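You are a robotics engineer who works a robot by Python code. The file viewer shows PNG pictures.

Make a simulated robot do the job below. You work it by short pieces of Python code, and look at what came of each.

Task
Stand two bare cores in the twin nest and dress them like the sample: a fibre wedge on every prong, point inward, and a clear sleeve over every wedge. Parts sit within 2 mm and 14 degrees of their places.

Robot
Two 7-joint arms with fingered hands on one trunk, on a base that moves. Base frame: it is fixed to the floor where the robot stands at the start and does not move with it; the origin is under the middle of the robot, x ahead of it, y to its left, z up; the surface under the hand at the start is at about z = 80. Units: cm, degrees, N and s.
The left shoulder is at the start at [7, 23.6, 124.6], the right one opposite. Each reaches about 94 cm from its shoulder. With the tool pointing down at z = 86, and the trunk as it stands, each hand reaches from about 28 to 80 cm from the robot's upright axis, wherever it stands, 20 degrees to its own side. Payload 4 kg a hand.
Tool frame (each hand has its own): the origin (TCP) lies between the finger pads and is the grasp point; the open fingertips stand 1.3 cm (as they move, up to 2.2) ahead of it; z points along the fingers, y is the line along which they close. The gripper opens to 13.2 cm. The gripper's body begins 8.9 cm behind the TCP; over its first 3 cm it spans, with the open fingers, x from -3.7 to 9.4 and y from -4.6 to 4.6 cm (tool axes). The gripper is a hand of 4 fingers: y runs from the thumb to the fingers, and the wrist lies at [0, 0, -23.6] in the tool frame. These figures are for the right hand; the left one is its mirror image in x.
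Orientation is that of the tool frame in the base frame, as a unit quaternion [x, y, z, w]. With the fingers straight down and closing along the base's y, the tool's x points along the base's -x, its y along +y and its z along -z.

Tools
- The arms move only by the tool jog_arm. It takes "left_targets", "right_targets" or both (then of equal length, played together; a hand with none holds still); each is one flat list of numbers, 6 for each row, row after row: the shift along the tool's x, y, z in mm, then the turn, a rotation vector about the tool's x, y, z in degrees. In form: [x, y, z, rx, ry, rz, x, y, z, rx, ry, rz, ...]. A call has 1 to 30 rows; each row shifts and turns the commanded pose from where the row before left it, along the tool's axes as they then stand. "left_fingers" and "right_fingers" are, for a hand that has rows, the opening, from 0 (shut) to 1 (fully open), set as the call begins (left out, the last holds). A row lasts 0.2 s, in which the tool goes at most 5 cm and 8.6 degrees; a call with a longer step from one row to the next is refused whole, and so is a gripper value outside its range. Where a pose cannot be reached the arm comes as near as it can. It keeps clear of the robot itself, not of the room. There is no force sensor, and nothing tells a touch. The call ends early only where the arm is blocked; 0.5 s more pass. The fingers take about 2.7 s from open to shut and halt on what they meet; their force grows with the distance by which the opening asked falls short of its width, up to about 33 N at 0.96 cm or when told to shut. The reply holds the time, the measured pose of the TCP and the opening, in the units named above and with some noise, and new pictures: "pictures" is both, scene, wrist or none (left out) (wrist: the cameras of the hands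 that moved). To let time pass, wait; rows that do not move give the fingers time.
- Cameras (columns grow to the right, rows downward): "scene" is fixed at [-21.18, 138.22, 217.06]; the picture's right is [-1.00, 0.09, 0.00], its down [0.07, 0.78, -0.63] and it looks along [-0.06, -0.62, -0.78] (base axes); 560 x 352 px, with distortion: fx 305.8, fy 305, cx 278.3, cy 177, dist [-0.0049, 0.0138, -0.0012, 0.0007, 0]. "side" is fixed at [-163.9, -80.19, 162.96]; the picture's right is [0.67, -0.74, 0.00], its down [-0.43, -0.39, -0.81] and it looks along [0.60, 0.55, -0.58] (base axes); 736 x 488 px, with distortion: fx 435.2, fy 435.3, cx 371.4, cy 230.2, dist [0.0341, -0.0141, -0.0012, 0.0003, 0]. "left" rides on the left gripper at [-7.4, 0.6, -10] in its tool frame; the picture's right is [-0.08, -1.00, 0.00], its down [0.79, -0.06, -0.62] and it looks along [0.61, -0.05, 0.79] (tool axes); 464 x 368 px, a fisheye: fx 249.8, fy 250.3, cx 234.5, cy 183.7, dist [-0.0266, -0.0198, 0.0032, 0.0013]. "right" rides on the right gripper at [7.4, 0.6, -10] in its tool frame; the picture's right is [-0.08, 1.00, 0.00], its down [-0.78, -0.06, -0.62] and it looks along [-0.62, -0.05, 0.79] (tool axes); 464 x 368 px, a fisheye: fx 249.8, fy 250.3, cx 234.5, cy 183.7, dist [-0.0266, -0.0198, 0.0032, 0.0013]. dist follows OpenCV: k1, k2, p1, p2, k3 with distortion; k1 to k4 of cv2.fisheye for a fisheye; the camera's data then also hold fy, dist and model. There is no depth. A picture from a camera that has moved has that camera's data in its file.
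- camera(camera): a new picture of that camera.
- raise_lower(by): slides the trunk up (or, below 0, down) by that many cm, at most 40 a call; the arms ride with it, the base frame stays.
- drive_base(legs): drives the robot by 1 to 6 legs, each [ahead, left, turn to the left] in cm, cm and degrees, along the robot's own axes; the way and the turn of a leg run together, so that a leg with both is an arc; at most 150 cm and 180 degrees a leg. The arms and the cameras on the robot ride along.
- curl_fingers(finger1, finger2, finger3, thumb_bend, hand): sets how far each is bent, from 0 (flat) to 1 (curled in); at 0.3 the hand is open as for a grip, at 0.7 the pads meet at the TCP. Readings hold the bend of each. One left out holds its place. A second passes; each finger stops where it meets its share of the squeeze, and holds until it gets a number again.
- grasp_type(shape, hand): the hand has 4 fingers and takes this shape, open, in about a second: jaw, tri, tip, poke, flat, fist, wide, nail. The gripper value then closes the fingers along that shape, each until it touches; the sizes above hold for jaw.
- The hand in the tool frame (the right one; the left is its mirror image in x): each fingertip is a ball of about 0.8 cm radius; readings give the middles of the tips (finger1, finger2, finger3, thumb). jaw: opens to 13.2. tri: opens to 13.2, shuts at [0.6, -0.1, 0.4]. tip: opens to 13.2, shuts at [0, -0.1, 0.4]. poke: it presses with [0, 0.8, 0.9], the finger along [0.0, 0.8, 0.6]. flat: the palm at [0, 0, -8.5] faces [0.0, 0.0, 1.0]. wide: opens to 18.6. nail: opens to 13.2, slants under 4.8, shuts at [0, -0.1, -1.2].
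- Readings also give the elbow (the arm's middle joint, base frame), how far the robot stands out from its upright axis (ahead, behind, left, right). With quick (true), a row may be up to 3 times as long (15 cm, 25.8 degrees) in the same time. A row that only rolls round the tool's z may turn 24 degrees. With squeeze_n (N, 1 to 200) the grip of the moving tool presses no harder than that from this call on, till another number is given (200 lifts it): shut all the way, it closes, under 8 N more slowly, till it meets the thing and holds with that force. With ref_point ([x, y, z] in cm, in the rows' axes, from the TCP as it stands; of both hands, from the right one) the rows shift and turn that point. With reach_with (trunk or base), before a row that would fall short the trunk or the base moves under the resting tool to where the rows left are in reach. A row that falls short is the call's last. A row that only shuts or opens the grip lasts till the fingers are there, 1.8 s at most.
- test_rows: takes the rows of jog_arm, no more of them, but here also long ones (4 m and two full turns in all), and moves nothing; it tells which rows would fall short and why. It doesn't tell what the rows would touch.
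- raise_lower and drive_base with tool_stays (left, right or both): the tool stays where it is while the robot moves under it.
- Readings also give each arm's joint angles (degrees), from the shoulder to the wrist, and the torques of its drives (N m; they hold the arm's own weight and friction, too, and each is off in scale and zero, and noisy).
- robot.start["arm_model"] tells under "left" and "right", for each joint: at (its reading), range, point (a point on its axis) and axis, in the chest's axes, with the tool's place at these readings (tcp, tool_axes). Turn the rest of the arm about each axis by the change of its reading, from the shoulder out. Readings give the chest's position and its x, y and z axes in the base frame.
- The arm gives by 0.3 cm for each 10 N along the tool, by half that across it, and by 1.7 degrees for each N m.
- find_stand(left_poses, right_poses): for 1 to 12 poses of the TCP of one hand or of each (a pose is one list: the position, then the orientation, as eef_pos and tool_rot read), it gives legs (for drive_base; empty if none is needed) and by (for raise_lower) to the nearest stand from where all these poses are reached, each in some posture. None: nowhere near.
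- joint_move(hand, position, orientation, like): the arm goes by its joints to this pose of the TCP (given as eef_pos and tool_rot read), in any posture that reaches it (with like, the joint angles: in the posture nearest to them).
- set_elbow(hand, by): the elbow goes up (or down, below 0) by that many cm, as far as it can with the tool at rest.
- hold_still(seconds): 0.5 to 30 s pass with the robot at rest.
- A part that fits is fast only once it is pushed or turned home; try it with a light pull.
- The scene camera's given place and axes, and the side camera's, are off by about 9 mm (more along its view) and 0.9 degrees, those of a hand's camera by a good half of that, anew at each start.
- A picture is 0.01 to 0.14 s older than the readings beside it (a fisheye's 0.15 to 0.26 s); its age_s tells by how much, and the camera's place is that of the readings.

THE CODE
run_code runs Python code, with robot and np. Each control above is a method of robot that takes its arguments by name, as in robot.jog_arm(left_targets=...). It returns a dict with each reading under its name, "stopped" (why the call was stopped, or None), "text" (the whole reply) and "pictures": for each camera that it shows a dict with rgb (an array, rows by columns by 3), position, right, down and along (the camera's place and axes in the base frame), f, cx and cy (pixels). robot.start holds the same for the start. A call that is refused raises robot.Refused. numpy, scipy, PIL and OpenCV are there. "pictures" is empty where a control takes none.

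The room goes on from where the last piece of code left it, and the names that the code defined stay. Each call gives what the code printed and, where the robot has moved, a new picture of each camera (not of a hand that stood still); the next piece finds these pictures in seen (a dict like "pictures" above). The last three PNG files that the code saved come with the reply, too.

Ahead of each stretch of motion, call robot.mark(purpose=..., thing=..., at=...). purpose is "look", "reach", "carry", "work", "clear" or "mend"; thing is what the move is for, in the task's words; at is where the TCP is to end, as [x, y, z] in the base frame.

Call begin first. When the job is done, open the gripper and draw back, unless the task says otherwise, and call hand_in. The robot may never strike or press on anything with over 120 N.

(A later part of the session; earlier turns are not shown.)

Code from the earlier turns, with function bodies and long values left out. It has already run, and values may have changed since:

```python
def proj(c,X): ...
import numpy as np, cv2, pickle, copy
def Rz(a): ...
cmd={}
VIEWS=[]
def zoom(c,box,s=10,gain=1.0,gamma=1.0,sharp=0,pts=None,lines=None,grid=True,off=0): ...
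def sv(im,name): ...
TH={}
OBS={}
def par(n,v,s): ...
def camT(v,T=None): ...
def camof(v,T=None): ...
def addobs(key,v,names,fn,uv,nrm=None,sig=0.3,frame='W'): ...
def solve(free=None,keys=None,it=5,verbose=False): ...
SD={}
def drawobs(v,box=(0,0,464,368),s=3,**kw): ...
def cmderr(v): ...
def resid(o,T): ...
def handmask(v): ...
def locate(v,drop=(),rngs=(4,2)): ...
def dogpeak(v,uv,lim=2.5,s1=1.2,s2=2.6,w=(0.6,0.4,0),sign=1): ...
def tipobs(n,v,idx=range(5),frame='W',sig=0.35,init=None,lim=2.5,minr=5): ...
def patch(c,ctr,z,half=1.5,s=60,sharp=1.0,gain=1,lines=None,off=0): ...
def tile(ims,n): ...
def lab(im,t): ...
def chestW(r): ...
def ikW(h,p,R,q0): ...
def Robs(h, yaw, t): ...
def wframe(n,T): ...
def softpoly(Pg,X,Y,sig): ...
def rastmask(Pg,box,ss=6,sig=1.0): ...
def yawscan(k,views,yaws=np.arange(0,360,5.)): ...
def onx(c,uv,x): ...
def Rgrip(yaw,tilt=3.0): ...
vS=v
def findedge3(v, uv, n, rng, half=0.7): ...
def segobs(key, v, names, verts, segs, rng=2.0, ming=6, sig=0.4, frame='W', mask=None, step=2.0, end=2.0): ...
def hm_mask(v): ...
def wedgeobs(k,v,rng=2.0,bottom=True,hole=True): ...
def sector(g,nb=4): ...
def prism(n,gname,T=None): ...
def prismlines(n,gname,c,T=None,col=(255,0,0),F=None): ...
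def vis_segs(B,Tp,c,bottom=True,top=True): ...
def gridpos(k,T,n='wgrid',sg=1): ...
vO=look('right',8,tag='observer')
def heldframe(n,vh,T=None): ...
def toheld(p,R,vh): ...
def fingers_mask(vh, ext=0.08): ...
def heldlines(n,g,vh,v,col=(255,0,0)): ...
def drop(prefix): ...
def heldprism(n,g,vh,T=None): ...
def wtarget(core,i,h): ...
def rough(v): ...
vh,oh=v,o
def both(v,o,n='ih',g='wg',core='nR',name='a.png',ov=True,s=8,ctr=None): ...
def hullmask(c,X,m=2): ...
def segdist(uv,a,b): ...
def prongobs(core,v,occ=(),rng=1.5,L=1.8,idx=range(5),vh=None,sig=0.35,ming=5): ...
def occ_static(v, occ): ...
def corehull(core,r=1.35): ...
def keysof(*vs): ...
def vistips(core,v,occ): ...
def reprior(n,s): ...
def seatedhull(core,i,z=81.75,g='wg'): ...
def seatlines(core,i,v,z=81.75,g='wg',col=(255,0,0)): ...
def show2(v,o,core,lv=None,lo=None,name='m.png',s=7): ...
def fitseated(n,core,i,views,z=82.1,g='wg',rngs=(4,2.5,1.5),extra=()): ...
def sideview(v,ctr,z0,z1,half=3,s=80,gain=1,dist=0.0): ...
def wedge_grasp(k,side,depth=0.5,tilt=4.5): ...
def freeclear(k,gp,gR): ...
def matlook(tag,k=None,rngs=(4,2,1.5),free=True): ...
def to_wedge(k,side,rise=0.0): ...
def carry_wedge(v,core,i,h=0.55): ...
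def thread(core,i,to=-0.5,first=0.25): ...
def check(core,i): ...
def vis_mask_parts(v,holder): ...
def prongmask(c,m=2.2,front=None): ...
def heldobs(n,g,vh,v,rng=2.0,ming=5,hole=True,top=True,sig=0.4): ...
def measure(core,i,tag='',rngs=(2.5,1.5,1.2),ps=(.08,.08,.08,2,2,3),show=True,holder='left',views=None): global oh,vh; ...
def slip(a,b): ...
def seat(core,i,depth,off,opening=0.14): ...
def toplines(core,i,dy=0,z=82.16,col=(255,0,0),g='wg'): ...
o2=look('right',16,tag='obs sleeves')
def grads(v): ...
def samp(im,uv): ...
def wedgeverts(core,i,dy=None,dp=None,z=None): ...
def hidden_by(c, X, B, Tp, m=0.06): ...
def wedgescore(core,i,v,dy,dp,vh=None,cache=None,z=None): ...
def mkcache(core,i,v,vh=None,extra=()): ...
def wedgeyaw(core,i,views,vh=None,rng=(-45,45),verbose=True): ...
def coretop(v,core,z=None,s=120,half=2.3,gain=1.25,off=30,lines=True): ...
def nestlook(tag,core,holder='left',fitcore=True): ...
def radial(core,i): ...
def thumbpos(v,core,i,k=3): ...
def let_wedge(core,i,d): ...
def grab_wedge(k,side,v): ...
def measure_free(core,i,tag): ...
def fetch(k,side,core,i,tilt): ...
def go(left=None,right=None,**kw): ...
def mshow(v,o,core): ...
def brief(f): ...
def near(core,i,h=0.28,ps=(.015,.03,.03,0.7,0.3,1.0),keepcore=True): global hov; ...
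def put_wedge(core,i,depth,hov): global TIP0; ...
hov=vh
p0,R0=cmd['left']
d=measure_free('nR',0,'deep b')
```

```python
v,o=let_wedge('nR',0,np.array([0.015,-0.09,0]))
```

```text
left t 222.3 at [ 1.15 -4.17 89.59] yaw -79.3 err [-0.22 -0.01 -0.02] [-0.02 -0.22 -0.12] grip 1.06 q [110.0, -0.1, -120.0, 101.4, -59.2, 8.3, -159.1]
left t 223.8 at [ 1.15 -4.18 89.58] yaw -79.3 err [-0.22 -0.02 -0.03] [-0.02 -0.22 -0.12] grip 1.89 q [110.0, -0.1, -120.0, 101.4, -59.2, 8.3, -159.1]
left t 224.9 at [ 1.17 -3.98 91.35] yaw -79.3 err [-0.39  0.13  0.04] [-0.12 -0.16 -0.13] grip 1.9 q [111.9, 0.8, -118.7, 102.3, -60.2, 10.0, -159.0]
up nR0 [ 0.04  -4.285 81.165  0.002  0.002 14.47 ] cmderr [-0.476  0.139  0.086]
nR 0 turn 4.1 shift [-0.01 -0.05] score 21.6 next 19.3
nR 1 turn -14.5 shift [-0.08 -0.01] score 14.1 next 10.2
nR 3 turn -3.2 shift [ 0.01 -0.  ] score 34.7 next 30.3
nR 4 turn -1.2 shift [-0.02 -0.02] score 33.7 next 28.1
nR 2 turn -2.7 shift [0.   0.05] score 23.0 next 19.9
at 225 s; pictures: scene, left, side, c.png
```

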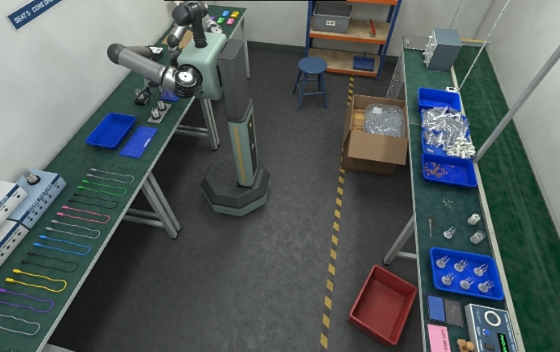

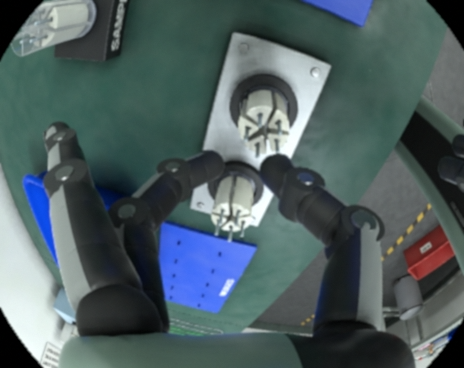

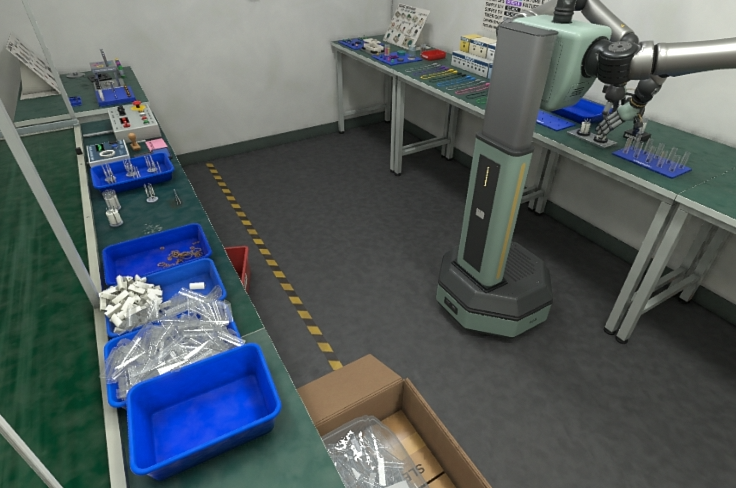

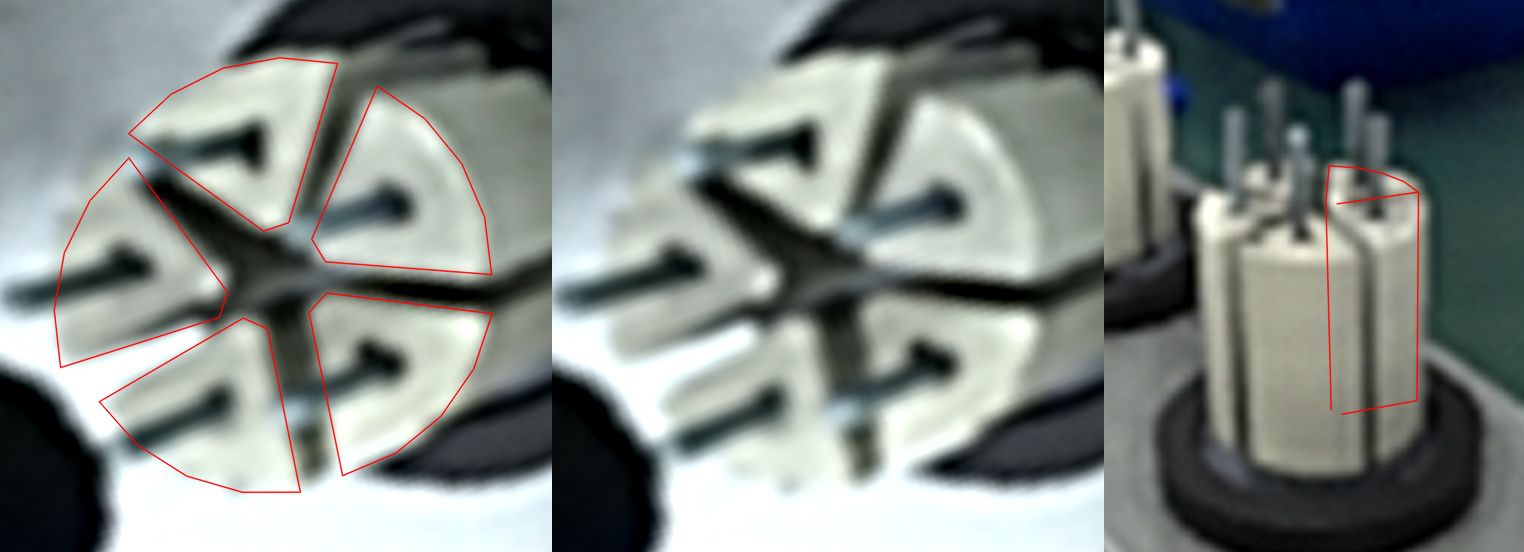

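```python
TH['nR'][:]=[0.06,-4.25,81.165,0,0,13.6]
print([k for k in TH if not k.startswith('v')])
print({k:TH[k].round(3).tolist() for k in TH if k[0] in 'sm' or k in('eb','ho')})
S=np.array([2,-27,84.])
for vv in VIEWS:
    if 'v%d'%vv['id'] in TH:
        c=camof(vv); u_=proj(c,S); dd=np.linalg.norm(c['position']-S)
        if 0<u_[0]<464 and 0<u_[1]<368 and dd<36: print(vv['id'],vv['tag'],vv['hand'],c['position'].round(1),u_.round(),round(dd,1))
print(vS['id'],o2['id'],vO['id'])
```

```text
['mleft', 'mright', 'plate', 'ring', 'rL', 'rR', 'matW', 'matS', 'fo', 'fr', 'wz', 'w0', 'w1', 'w2', 'w3', 'w4', 'w5', 'w6', 'w7', 'w8', 'w9', 'cg', 'cA', 'cB', 'hA', 'eb', 'hA2', 'hB', 'nR', 'nL', 'wg', 'ho', 'wgrid', 'ih', 'sq', 'pr', 'R1', 'L1', 'R3', 'sgrid']
{'mleft': [0.045, 0.248, -0.281, -0.209, 0.092, 0.082], 'mright': [-0.623, -0.151, 0.45, -0.4, -0.442, -0.115], 'matW': [1.169, 27.676, 80.646, 6.695, 12.939, -0.174], 'matS': [0.994, -27.299, 80.692, 6.693, 12.935, -0.266], 'eb': [0.365], 'ho': [-0.032], 'sq': [0.871], 'sgrid': [-1.03, -17.35, -0.15]}
1 start right [ -9.6 -24.7 116.1] [197.  98.] 34.2
11 coreA over R left [ 6.3 -2.2 99.2] [453. 173.] 29.4
12 coreA mouth left [ 6.5 -2.6 98.5] [456. 182.] 28.7
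13 coreA mouth2 left [ 6.5 -2.6 98.5] [456. 182.] 28.7
14 coreA mouth3 left [ 6.6 -2.7 98.4] [458. 187.] 28.6
15 coreA in left [ 6.6 -2.7 97.4] [463. 193.] 28.1
16 coreA released left [ 6.5 -2.7 97.4] [463. 193.] 28.1
22 over sleeves right [ -7.5 -30.5 107.9] [204.  93.] 26.0
24 observer right [-11.4 -22.5  96.4] [14. 49.] 18.9
28 hover R1 left [  7.6  -2.9 102.5] [457. 126.] 30.9
29 obs hover R1 right [-11.4 -22.5  96.4] [14. 49.] 18.8
30 near R1 left [  7.5  -2.9 102. ] [460. 127.] 30.6
31 obs near R1 right [-11.4 -22.5  96.4] [14. 50.] 18.8
32 in1 R1 left [  7.6  -2.9 101.3] [463. 130.] 30.2
33 obs in1 R1 right [-11.4 -22.6  96.4] [14. 50.] 18.8
35 obs in2 R1 right [-11.5 -22.5  96.4] [14. 50.] 18.8
37 obs rel R1 right [-11.4 -22.5  96.4] [14. 50.] 18.8
38 up R1 left [  7.6  -2.5 101.7] [461. 132.] 30.7
39 obs up R1 right [-11.4 -22.5  96.4] [14. 50.] 18.8
43 obs hover L1 right [-11.4 -22.5  96.4] [14. 50.] 18.8
45 obs in L1 right [-11.4 -22.5  96.4] [14. 50.] 18.8
47 obs up nL1 right [-11.5 -22.5  96.4] [14. 50.] 18.8
51 obs hover R3 right [-11.4 -22.6  96.4] [14. 50.] 18.8
53 obs in R3 right [-11.4 -22.6  96.4] [14. 50.] 18.8
55 obs up nR3 right [-11.4 -22.6  96.4] [14. 50.] 18.8
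56 obs sleeves right [-11.4 -22.6  96.4] [14. 50.] 18.8
58 obs thumb by R3 right [-11.4 -22.6  96.4] [14. 50.] 18.8
60 obs rolled R3 right [-11.4 -22.6  96.4] [14. 50.] 18.8
62 obs rolled2 R3 right [-11.4 -22.6  96.4] [14. 50.] 18.8
64 obs rolled3 R3 right [-11.4 -22.6  96.4] [14. 50.] 18.8
66 obs after roll R3 right [-11.4 -22.6  96.4] [14. 50.] 18.8
70 obs hover nL3 right [-11.4 -22.6  96.4] [14. 50.] 18.8
72 obs in nL3 right [-11.4 -22.6  96.4] [14. 50.] 18.8
74 obs deep nL3 right [-11.4 -22.6  96.4] [14. 49.] 18.8
76 obs up nL3 right [-11.4 -22.6  96.4] [14. 50.] 18.8
80 obs hover right [-11.4 -22.6  96.4] [14. 49.] 18.7
82 obs hover b right [-11.4 -22.6  96.4] [14. 49.] 18.8
84 obs hover c right [-11.4 -22.6  96.4] [14. 49.] 18.8
86 obs hover d right [-11.4 -22.6  96.4] [14. 49.] 18.8
88 obs hover e right [-11.4 -22.6  96.4] [14. 49.] 18.8
90 obs in nL2 right [-11.4 -22.5  96.4] [14. 49.] 18.8
92 obs deep nL2 right [-11.4 -22.5  96.4] [14. 50.] 18.8
94 obs up nL2 right [-11.4 -22.5  96.4] [14. 49.] 18.8
98 obs hover nL4 right [-11.4 -22.5  96.4] [14. 50.] 18.8
100 obs hover b right [-11.4 -22.5  96.4] [14. 50.] 18.8
102 obs in nL4 right [-11.4 -22.5  96.4] [14. 49.] 18.8
104 obs deep nL4 right [-11.4 -22.5  96.4] [14. 49.] 18.8
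106 obs deep b right [-11.4 -22.5  96.4] [14. 50.] 18.8
108 obs up nL4 right [-11.4 -22.5  96.4] [14. 50.] 18.8
111 hover nR4 left [  7.3  -2.1 102.6] [408. 228.] 31.5
112 obs hover nR4 right [-11.4 -22.5  96.4] [14. 50.] 18.8
113 hover b left [  7.3  -2.1 102.6] [408. 228.] 31.5
114 obs hover b right [-11.4 -22.5  96.4] [14. 50.] 18.8
115 hover c left [  7.3  -1.4 102.1] [392. 243.] 31.8
116 obs hover c right [-11.4 -22.5  96.4] [14. 50.] 18.8
117 in nR4 left [  7.2  -1.5 101.3] [394. 246.] 31.3
118 obs in nR4 right [-11.5 -22.5  96.4] [14. 50.] 18.8
119 deep nR4 left [ 7.2 -1.4 99.9] [397. 256.] 30.5
120 obs deep nR4 right [-11.4 -22.5  96.4] [14. 50.] 18.8
121 up nR4 left [  7.2  -1.6 101.5] [393. 244.] 31.3
122 obs up nR4 right [-11.4 -22.5  96.4] [14. 50.] 18.8
123 thumb by R4 left [ 6.2 -0.4 96.5] [414. 279.] 29.6
124 obs thumb by R4 right [-11.4 -22.5  96.4] [14. 50.] 18.8
125 touch R4 left [ 6.  -0.2 96.5] [416. 278.] 29.8
126 obs touch R4 right [-11.4 -22.5  96.4] [14. 50.] 18.8
127 stroke R4 left [ 6.1 -0.  96.5] [415. 279.] 30.0
128 obs stroke R4 right [-11.4 -22.5  96.4] [14. 50.] 18.8
129 stroke R4 b left [ 6.1 -0.1 96.5] [415. 279.] 30.0
130 obs stroke R4 b right [-11.4 -22.5  96.4] [14. 50.] 18.8
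131 off R4 left [ 6.2 -0.5 96.5] [414. 278.] 29.6
132 obs off R4 right [-11.4 -22.5  96.4] [14. 50.] 18.8
135 hover nR2 left [  1.4   3.  102.4] [313. 267.] 35.2
136 obs hover nR2 right [-11.5 -22.5  96.4] [14. 50.] 18.8
137 hover b left [  1.4   3.  102.4] [313. 267.] 35.2
138 obs hover b right [-11.5 -22.5  96.4] [14. 50.] 18.8
139 near left [  1.9   3.1 102.2] [319. 270.] 35.1
140 obs near right [-11.5 -22.5  96.4] [14. 50.] 18.8
141 in nR2 left [  2.2   3.1 101.3] [323. 275.] 34.7
142 obs in nR2 right [-11.5 -22.5  96.4] [14. 50.] 18.9
143 deep nR2 left [ 2.1  3.  99.8] [324. 284.] 33.9
144 obs deep nR2 right [-11.5 -22.5  96.4] [14. 50.] 18.9
145 up nR2 left [  1.8   3.  101.4] [325. 273.] 34.6
146 obs up nR2 right [-11.5 -22.5  96.4] [14. 50.] 18.9
150 obs hover nL0 right [-11.5 -22.5  96.4] [14. 50.] 18.8
152 obs near right [-11.4 -22.5  96.4] [14. 49.] 18.8
154 obs in nL0 right [-11.4 -22.5  96.4] [14. 50.] 18.8
156 obs deep nL0 right [-11.4 -22.5  96.4] [14. 50.] 18.8
158 obs up nL0 right [-11.4 -22.5  96.4] [14. 50.] 18.8
162 obs hover nR0 right [-11.4 -22.5  96.4] [14. 50.] 18.8
164 obs near right [-11.4 -22.6  96.4] [14. 49.] 18.8
166 obs in nR0 right [-11.4 -22.5  96.4] [14. 49.] 18.8
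168 obs deep nR0 right [-11.4 -22.5  96.4] [14. 49.] 18.8
170 obs deep b right [-11.4 -22.5  96.4] [14. 50.] 18.8
172 obs up nR0 right [-11.4 -22.5  96.4] [14. 50.] 18.8
22 56 24
at 225 s; pictures: none, as the robot has not moved
```

```python
c=camof(vS); print(proj(c,np.array([[-4,-14,80.6],[8,-14,88],[-4,-40,80.6],[8,-40,88]])).round())
sv(zoom(vS,(90,20,340,170),6,sharp=1,gain=1.3,grid=False),'a.png')
c=camof(o2); print(proj(c,np.array([[-1,-17.35,80.6],[-1,-17.35,87.3],[5,-17.35,87.3],[-1,-22.35,87.3]])).round())
sv(zoom(o2,(0,0,200,200),6,sharp=1,gain=1.3,grid=False)[::-1,::-1],'b.png')
```

```text
[[322. 105.]
 [268. 204.]
 [137. -13.]
 [ 63. 100.]]
[[145.  69.]
 [121. 135.]
 [ 78. 170.]
 [ 54.  89.]]
at 225 s; pictures: a.png, b.png
```

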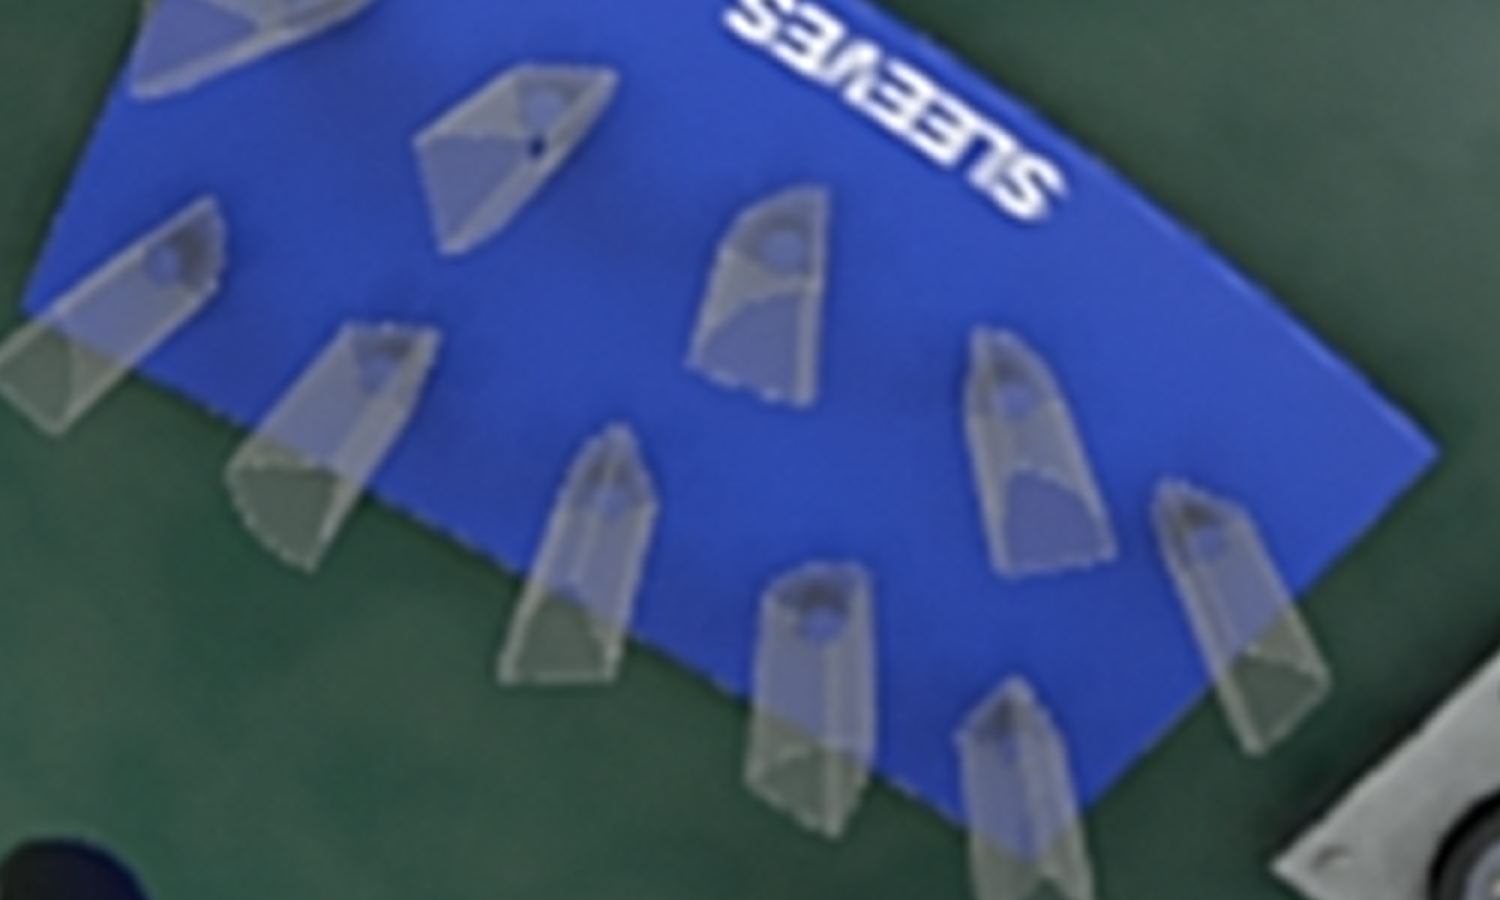

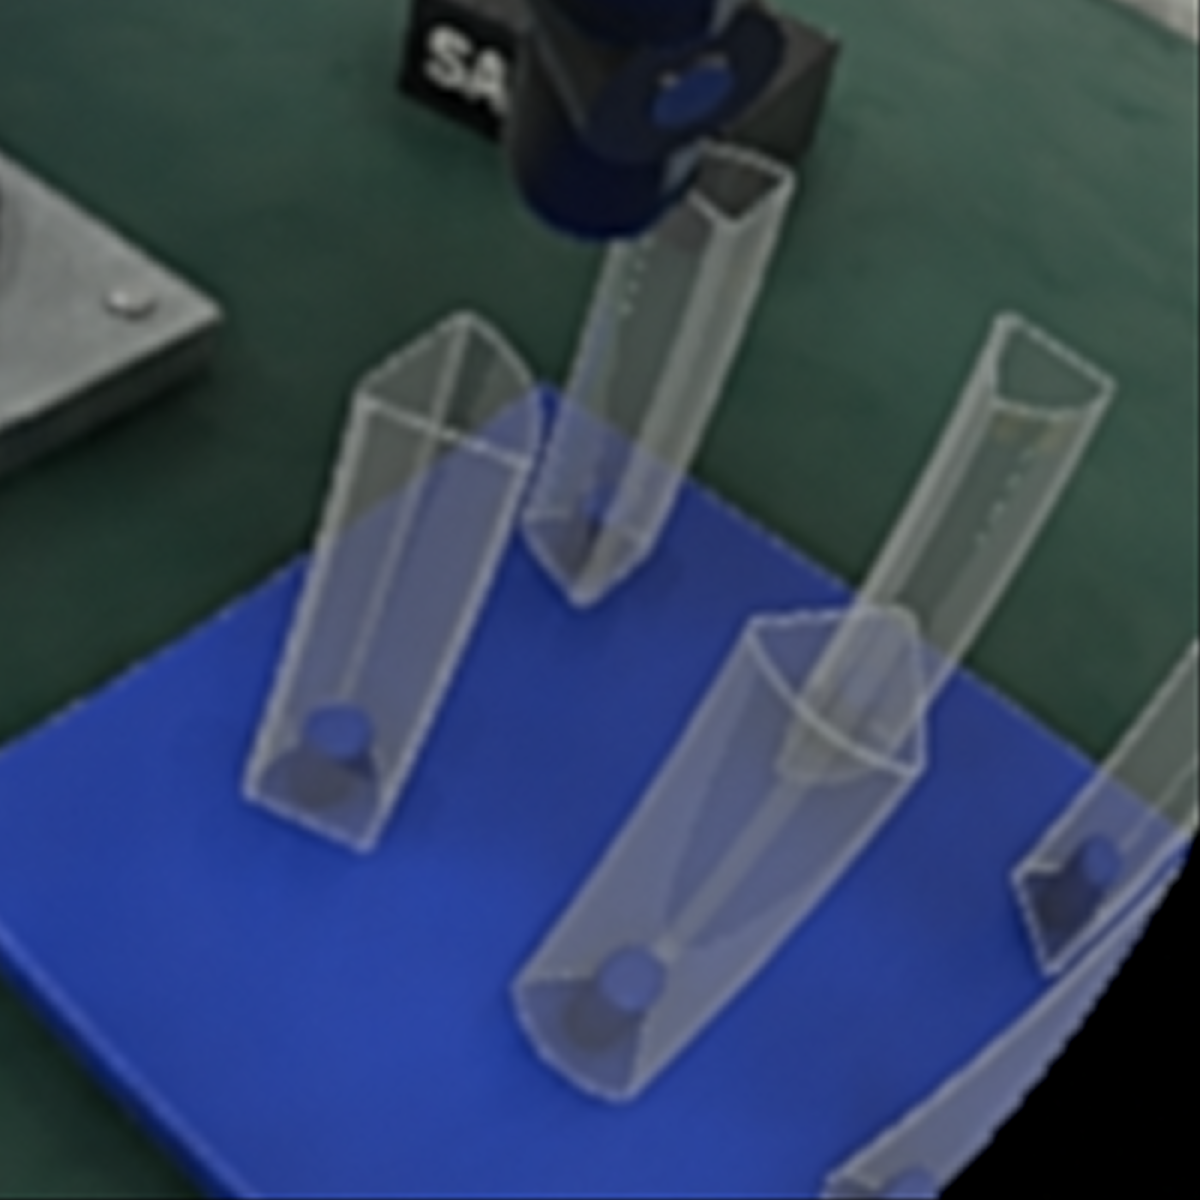

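```python
from scipy.ndimage import gaussian_filter, map_coordinates
print(sector(TH['wg']).round(3)); print([gridpos(k,TH,'sgrid',-1).round(2).tolist() for k in range(10)])
brief(wframe); brief(addobs); brief(resid); brief(solve); brief(par)
print(vS.keys())
```

```text
[[ 0.735 -0.11 ]
 [ 0.735  0.11 ]
 [-0.393  0.919]
 [-0.592  0.478]
 [-0.66   0.   ]
 [-0.592 -0.478]
 [-0.393 -0.919]]
[[-1.03, -17.35], [-1.04, -22.35], [-1.06, -27.35], [-1.07, -32.35], [-1.08, -37.35], [4.97, -17.37], [4.96, -22.37], [4.94, -27.37], [4.93, -32.37], [4.92, -37.37]]
T, n q len + NULL q <CALL1> 3 bool(==) to L3 n 0 'w' bool(==) to L1 np r_ q None 2 T 'wz' 0 T 'wg' 4 - <BUILD_T2> to L2 np r_ q None 2 T 'sz' 0 <BUILD_T2> Rz + NULL q 2 <CALL1> <BUILD_T2> frameof + NULL n, T <CALL2>
len + NULL uv <CALL1> 0 bool(==) to L1 OBS pop + NULL|self v 'id' key <BUILD_T2> None <CALL2> None dict + NULL v list + NULL names <CALL1> 'm' v 'hand' + <BUILD_L1> + frame 'W' bool(==) to L2 'v%d' v 'id' % <BUILD_L1> to L3 <BUILD_L0> + fn np asarray + NULL|self uv float <CALL2> reshape + NULL|self -1 2 <CALL2> nrm, sig frame ('v', 'names', 'fn', 'uv', 'n', 'sig', 'frame') <CALL_KW7> OBS v 'id' key <BUILD_T2> None
'raw' o to L1 o 'raw' T <CALL1> o 'frame' 'W' bool(==) to L2 camof + NULL o 'v' T <CALL2> to L3 camT + NULL o 'v' T <CALL2> c proj + NULL c, o 'fn' T, c <CALL2> <CALL2> o 'uv' - d o 'n' to L4 d ravel + NULL|self <CALL0> d, o 'n' * sum + NULL|self 1 <CALL1> o get + NULL|self 'pol' 0 <CALL2> T 'eb' 0 * -
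keys to L1 OBS k <BUILD_L0> to L6 k, k OBS to L5 to L3 k to L3 keys k free to L14 sorted + NULL keys k n to L12 k OBS k 'names' to L11 n, n to L10 to L9 n k <CALL1> free keys k <BUILD_L0> to L19 k set + NULL OBS k 'names' <CALL1> set + NULL free <CALL1> & to L18 to L16 k to L16 keys k ix 0 N free to L22 n np arange + NULL|self N, N len + NULL TH n <CALL1> + <CALL2> ix, n N len + NULL TH n <CALL1> += N to L21 range + NULL it <CALL1> to L36 _ np zeros + NULL|self N, N <BUILD_T2> <CALL1> H np zeros + NULL|self N <CALL1> g free to L25 n 1 PR n 1 2 ** / w, H ix, n ix, n <BUILD_T2> w += g, ix n w TH n PR n 0 - * += to L24 keys to L32 k OBS k o resid + NULL o TH <CALL2> r0 <BUILD_L0> J <BUILD_L0> I o 'names' to L31 n n, ix to L28 to L27 range + NULL len + NULL TH n <CALL1> <CALL1> to L30 j TH n j 0.0001 += J append + NULL|self resid + NULL o TH <CALL2> r0 - 0.0001 / <CALL1> TH n j 0.0001 -= I append + NULL|self ix, n j <CALL1> to L29 to L27 np array + NULL|self J <CALL1> T J 1 o 'sig' 2 ** / 1 r0 1.5 o 'sig' * / 2 ** + / w H np ix_ + NULL|self I, I <CALL2> J T J, w None None None <BUILD_T2> * @ += g, I J T w, r0 * @ += to L26 np linalg solve + NULL|self H, g <CALL2> d free to L34 n TH n d ix, n += to L33 np abs + NULL|self d <CALL1> max + NULL|self <CALL0> 0.002 bool(<) to L35 to L23 to L37 np sqrt + NULL|self np diag + NULL|self np linalg inv + NULL|self H <CALL1> <CALL1> <CALL1> sd SD update + NULL|self free n to L40 n, n sd ix, n to L39 n <CALL1> verbose to L44 keys to L43 k resid + NULL OBS k TH <CALL2> r0 print + NULL k len + NULL r0 <CALL1> 'med %.2f rms %.2f' np median + NULL|self np abs + NULL|self r0 <CALL1> <CALL1> np sqrt + NULL|self r0 2 ** mean + NULL|self <CALL0> <CALL1> <BUILD_T2> % <CALL3> to L42 None None k n k k n
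np array + NULL|self v float <CALL2> ravel + NULL|self <CALL0> copy + NULL|self <CALL0> TH n TH n copy + NULL|self <CALL0> np ones + NULL|self len + NULL TH n <CALL1> <CALL1> np array + NULL|self s float <CALL2> * <BUILD_T2> PR n None
dict_keys(['position', 'right', 'down', 'along', 'f', 'cx', 'cy', 'fy', 'dist', 'model', 'age_s', 'rgb', 'rgbf', 'hand', 'tag', 'cmd', 'read', 'id', 'tool0', 'hm'])
at 225 s; pictures: none, as the robot has not moved
```

```python
def luma(v):
    if 'lum' not in v: v['lum']=gaussian_filter((v['rgbf'] if 'rgbf' in v else v['rgb'].astype(float))@np.array([.4,.5,.1]),0.5)
    return v['lum']
def smp(im,P): return map_coordinates(im,[P[...,1],P[...,0]],order=1,mode='nearest')
def ridgeprof(v,uv,n,offs,d=1.5,half=0.7):
    im=luma(v); t=np.c_[-n[:,1],n[:,0]]; P=uv[:,None]+offs[None,:,None]*n[:,None]; out=0
    for s in(-half,0,half):
        Q=P+s*t[:,None]; c0=smp(im,Q); a=smp(im,Q+d*n[:,None]); b=smp(im,Q-d*n[:,None])
        out=out+np.stack([c0-a,c0-b])/3
    return out
def segpts(c,V,segs,step=1.5,end=1.5):
    A=[];Bb=[];F=[]
    for a,b in segs:
        L=np.linalg.norm(np.diff(proj(c,V[[a,b]]),axis=0)); e=min(end/max(L,1e-6),0.45); m=max(1,int(L*(1-2*e)/step))
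        f=np.linspace(e,1-e,m) if m>1 else np.array([0.5]); A+=[a]*m; Bb+=[b]*m; F+=list(f)
    A,Bb,F=np.array(A),np.array(Bb),np.array(F)[:,None]; X=V[A]*(1-F)+V[Bb]*F
    uv=proj(c,X); t=proj(c,X+0.01*(V[Bb]-V[A]))-uv; t/=np.linalg.norm(t,axis=1,keepdims=True)+1e-12
    return A,Bb,F,X,uv,np.c_[-t[:,1],t[:,0]]
def inimg(v,uv,hm=True):
    ok=(uv[:,0]>3)&(uv[:,0]<460)&(uv[:,1]>3)&(uv[:,1]<364)&(np.hypot(uv[:,0]-234.5,uv[:,1]-183.7)<238)
    if hm:
        m=handmask(v); ii=np.clip(np.round(uv).astype(int),0,[463,367]); ok&=~m[ii[:,1],ii[:,0]]
    return ok
TOP=[(7+i,7+(i+1)%7) for i in range(1,7)]; BOT=[(i,(i+1)%7) for i in range(1,7)]; VER=[(2,9),(6,13)]
par('sg',[.84,.40,1.05,.76,6.65,.16],[.15,.1,.15,.001,.3,.08]); par('sz',[80.67],.05)
def sverts(q,T=None):
    T=T or TH; g=T['sg']; V=np.c_[sector(g),np.zeros(7)]@Rz(q[2]).T+np.r_[q[:2],T['sz'][0]]
    return np.vstack([V,V+[0,0,g[4]]])
def sscore(q,views,segs=TOP+BOT):
    V=sverts(q); s=0;n=0
    for v in views:
        c=camof(v); A,Bb,F,X,uv,nr=segpts(c,V,segs,2.0,1.0); ok=inimg(v,uv)&((X-c['position'])@c['along']>0)
        if ok.any():
            r=ridgeprof(v,uv[ok],nr[ok],np.zeros(1))[:,:,0]; s+=np.clip(r.mean(0)+r.min(0),-20,40).sum()/2; n+=ok.sum()
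    return s/(n+10)
from scipy.optimize import minimize
SV=[vS,o2,VIEWS[1]]
for k in range(10):
    g=gridpos(k,TH,'sgrid',-1); ys=np.arange(0,360,5.); offs=[(a,b) for a in(-.12,0,.12) for b in(-.12,0,.12)]
    Sc=np.array([[sscore(np.r_[g+o_,y],SV[:2]) for o_ in offs] for y in ys]); i,j=np.unravel_index(Sc.argmax(),Sc.shape)
    x0=np.r_[g+offs[j],ys[i]/50]; r=minimize(lambda x:-sscore(np.r_[x[:2],x[2]*50],SV[:2]),x0,method='Nelder-Mead',options=dict(initial_simplex=np.vstack([x0,x0+0.05*np.eye(3)]),xatol=.003,fatol=.01))
    far=np.abs((ys-ys[i]+180)%360-180)>30
    par('s%d'%k,np.r_[r.x[:2],r.x[2]*50],[.3,.3,10]); print(k,TH['s%d'%k].round(2),(r.x[:2]-g).round(2),'score %.1f next %.1f'%(-r.fun,Sc[far].max()))
def slines(v,ks=range(10)):
    c=camof(v); return [proj(c,sverts(TH['s%d'%k])[[a,b]]) for k in ks for a,b in TOP+BOT+[(7,8),(0,1)]]
sv(zoom(vS,(90,0,340,190),6,sharp=1,gain=1.3,grid=False,lines=slines(vS)),'a.png')
sv(zoom(o2,(0,0,200,200),6,sharp=1,gain=1.3,grid=False,lines=slines(o2))[::-1,::-1],'b.png')
```

```text
0 [ -1.17 -17.3  141.25] [-0.14  0.05] score 1.4 next -0.1
1 [ -1.21 -22.28 353.62] [-0.17  0.07] score 0.3 next -0.6
2 [ -1.17 -27.4   69.74] [-0.11 -0.05] score 1.3 next 0.3
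3 [ -1.17 -32.42  77.67] [-0.1  -0.07] score 0.2 next -0.1
4 [ -0.65 -37.8  351.1 ] [ 0.43 -0.45] score 1.2 next 0.1
5 [  4.87 -17.26 207.78] [-0.1   0.11] score -0.2 next -0.4
6 [  4.76 -22.35  55.93] [-0.19  0.02] score 0.8 next -0.0
7 [  4.79 -27.4  336.1 ] [-0.16 -0.04] score 0.9 next 0.5
8 [  4.91 -32.23  34.29] [-0.02  0.14] score 0.0 next -0.5
9 [  4.8  -37.23 291.86] [-0.11  0.14] score 2.0 next 1.0
at 225 s; pictures: a.png, b.png
```

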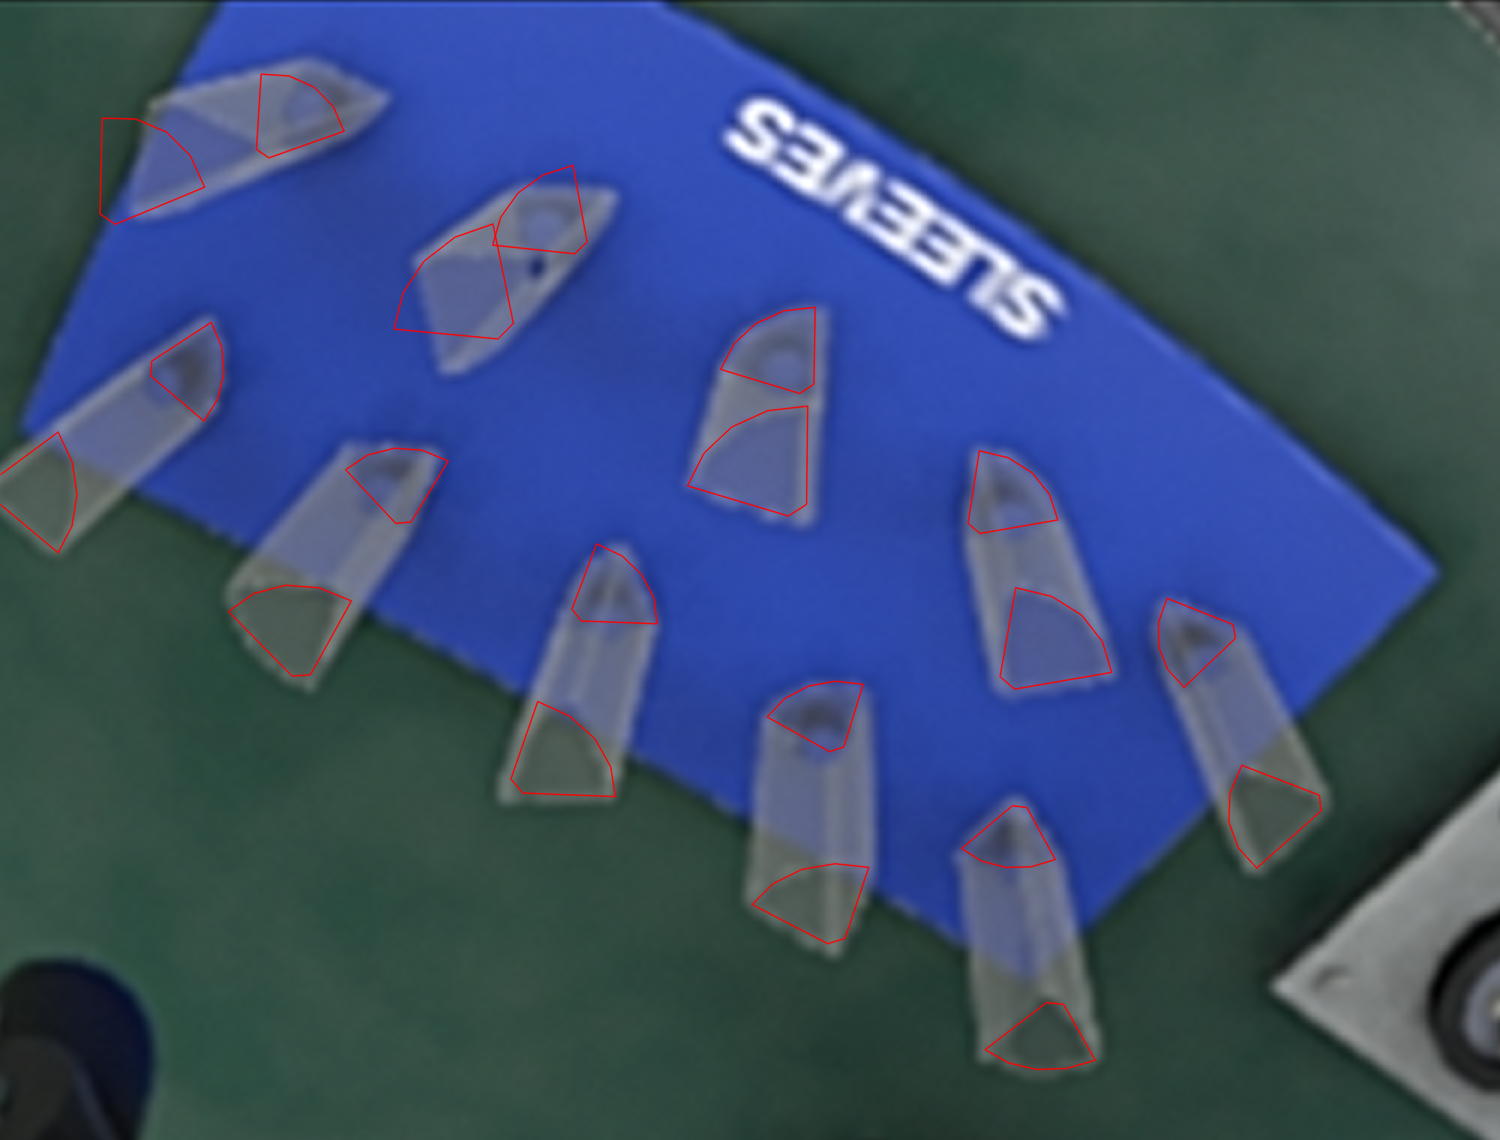

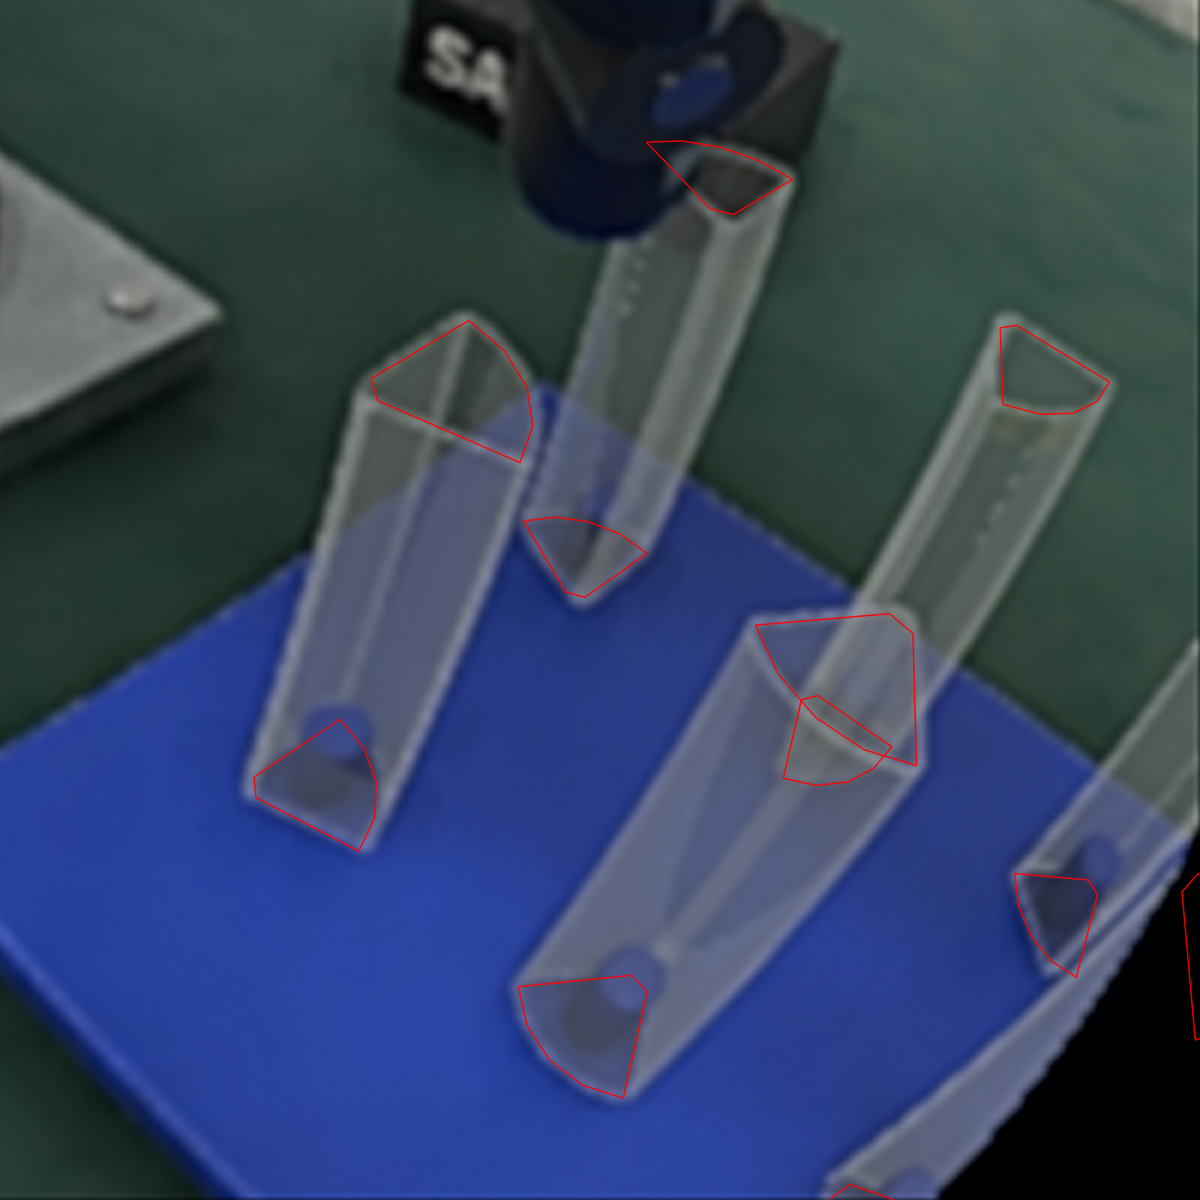

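```python
def peakfit(R,offs):
    i=np.clip(R.argmax(1),1,len(offs)-2); r=np.arange(len(R)); a,b,c_=R[r,i-1],R[r,i],R[r,i+1]
    d=np.clip(0.5*(a-c_)/np.minimum(a-2*b+c_,-1e-6),-1,1); return offs[i]+d*(offs[1]-offs[0]),b,(b>=a)&(b>=c_),i
def ridgeobs(key,v,names,verts,segs,rng=1.5,minr=3,sig=0.3,frame='W',mask=None,step=1.5,end=1.8,hm=True):
    c=camof(v) if frame=='W' else camT(v); V=verts(TH); A,Bb,F,X,uv,nr=segpts(c,V,segs,step,end)
    offs=np.arange(-rng-.25,rng+.26,.25); r=ridgeprof(v,uv,nr,offs); o,b,ok,i=peakfit(r.mean(0),offs)
    rr=r[:,np.arange(len(uv)),i]; ok&=(b>minr)&(rr.min(0)>0.25*minr)&inimg(v,uv,hm)
    if mask is not None: ok&=~mask(X,uv,c)
    A,Bb,F=A[ok],Bb[ok],F[ok]
    def fn(T,c): V=verts(T); return V[A]*(1-F)+V[Bb]*F
    addobs(key,v,list(names)+['rb'],fn,(uv+o[:,None]*nr)[ok],nr[ok],sig,frame)
    if ok.any():
        ob=OBS[(v['id'],key)]; ob['asym']=((rr[0]-rr[1])/(rr[0]+rr[1]+2))[ok]
    return ok.sum()
_resid=globals().get('_resid',resid)
def resid(o,T):
    r=_resid(o,T)
    return r-o['asym']*T['rb'][0] if 'asym' in o else r
par('rb',[0.2],0.3); par('wall',[0.05],0.02); par('sb',[0.0],0.3)
def insetg(g,d):
    g=np.array(g,float); a=np.arctan2(g[2]-g[5],g[0]+g[1]); o=g.copy()
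    o[0]-=d; o[3]-=d; o[5]=g[5]-d/np.cos(a)+d*np.tan(a)
    o[2]=g[2]-d*1.39; o[1]=g[1]-d*0.22; return o
def silsegs(V,c):
    cp=c['position']; n=7; B=V[:7]; ax=V[7]-V[0]; fv=[]
    for i in range(n):
        j=(i+1)%n; nr=np.cross(B[j]-B[i],ax); fv.append(nr@(cp-B[i])>0)
    tv=(cp-V[7])@ax>0; bv=(cp-V[0])@ax<0; S=[]
    for i in range(n):
        j=(i+1)%n
        if i>0 and fv[i]!=tv: S.append((7+i,7+j))
        if i>0 and fv[i]!=bv: S.append((i,j))
        if fv[i]!=fv[i-1]: S.append((i,7+i))
    return S
def gverts(p,R,g):
    V=np.c_[sector(g),np.zeros(7)]; return p+np.vstack([V,V+[0,0,g[4]]])@R.T
def sleeveobs(k,v,rng=1.5,others=()):
    n='s%d'%k; c=camof(v)
    out=lambda T:gverts(*wframe(n,T),T['sg']); mid=lambda T:gverts(*wframe(n,T),insetg(T['sg'],T['wall'][0]/2))
    H=[hullmask(c,gverts(*wframe('s%d'%j,TH),TH['sg']),2) for j in others if j!=k]
    def mk(X,uv,c):
        m=~inimg(v,uv)
        for h in H: m|=h(uv)
        return m
    a=segobs(n+'e',v,[n,'sg','sz'],out,silsegs(out(TH),c),rng,4,0.35,mask=mk,step=1.5)
    b=ridgeobs(n+'r',v,[n,'sg','sz','wall'],mid,TOP,rng,3,0.3,mask=mk)
    return a,b
brief(hullmask)
par('sg',[.98,.40,1.08,.76,6.65,.13],[.15,.1,.15,.001,.3,.08])
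GOOD=[0,1,2,5,6,9]
for rng in(2.5,2,1.5,1.2):
    for k in GOOD:
        for v in SV[:2]: sleeveobs(k,v,rng,range(10))
    ks=[k for k in OBS if k[1][0]=='s' and k[1][1].isdigit()]
    solve(['sg','sz','rb','wall']+['s%d'%k for k in GOOD],ks)
print(TH['sg'],SD['sg'].round(3),TH['sz'],TH['rb'],TH['wall'])
for k in ks: r=resid(OBS[k],TH); print(k,len(r),'%.2f'%np.sqrt((r**2).mean()),end='; ')
for k in GOOD: print(k,TH['s%d'%k],(TH['s%d'%k][:2]-gridpos(k,TH,'sgrid',-1)).round(2))
sv(drawobs(vS,(90,0,340,190),6,sharp=1,gain=1.3),'a.png'); sv(drawobs(o2,(0,0,200,200),6,sharp=1,gain=1.3)[::-1,::-1],'b.png')
```

```text
m h cv2 convexHull + NULL|self proj + NULL c, X <CALL2> astype + NULL|self np float32 <CALL1> <CALL1> h h m <BUILD_T2> <code object <lambda> at 0x7f18502a4030, file "<string>", line 5> closure np array + NULL|self uv a b <BUILD_L0> to L3 a, b cv2 pointPolygonTest + NULL|self h float + NULL a <CALL1> float + NULL b <CALL1> <BUILD_T2> True <CALL3> m > to L2 b a bool <CALL2> b a
[1.073 0.319 1.129 0.76  6.682 0.176] [0.009 0.008 0.002 0.001 0.012 0.01 ] [80.663] [1.] [0.018]
(22, 's0e') 57 0.29; (22, 's0r') 4 0.25; (56, 's0e') 115 0.20; (56, 's0r') 24 0.37; (22, 's1e') 52 0.23; (22, 's1r') 5 0.77; (56, 's1e') 116 0.15; (56, 's1r') 13 0.33; (22, 's2e') 46 0.39; (22, 's2r') 14 0.67; (22, 's5e') 56 0.28; (22, 's5r') 6 0.85; (56, 's5e') 78 0.13; (56, 's5r') 3 0.67; (22, 's6e') 56 0.22; (22, 's6r') 2 0.85; (56, 's6e') 80 0.10; (56, 's6r') 18 0.59; (22, 's9e') 59 0.22; (22, 's9r') 9 0.40; 0 [ -1.08  -17.361 146.642] [-0.05 -0.01]
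1 [ -1.281 -22.263 354.565] [-0.24  0.09]
2 [ -1.201 -27.433  68.498] [-0.14 -0.08]
5 [  4.95  -17.234 213.91 ] [-0.02  0.13]
6 [  4.747 -22.411  50.346] [-0.21 -0.05]
9 [  4.783 -37.185 291.128] [-0.13  0.18]
at 225 s; pictures: a.png, b.png
```

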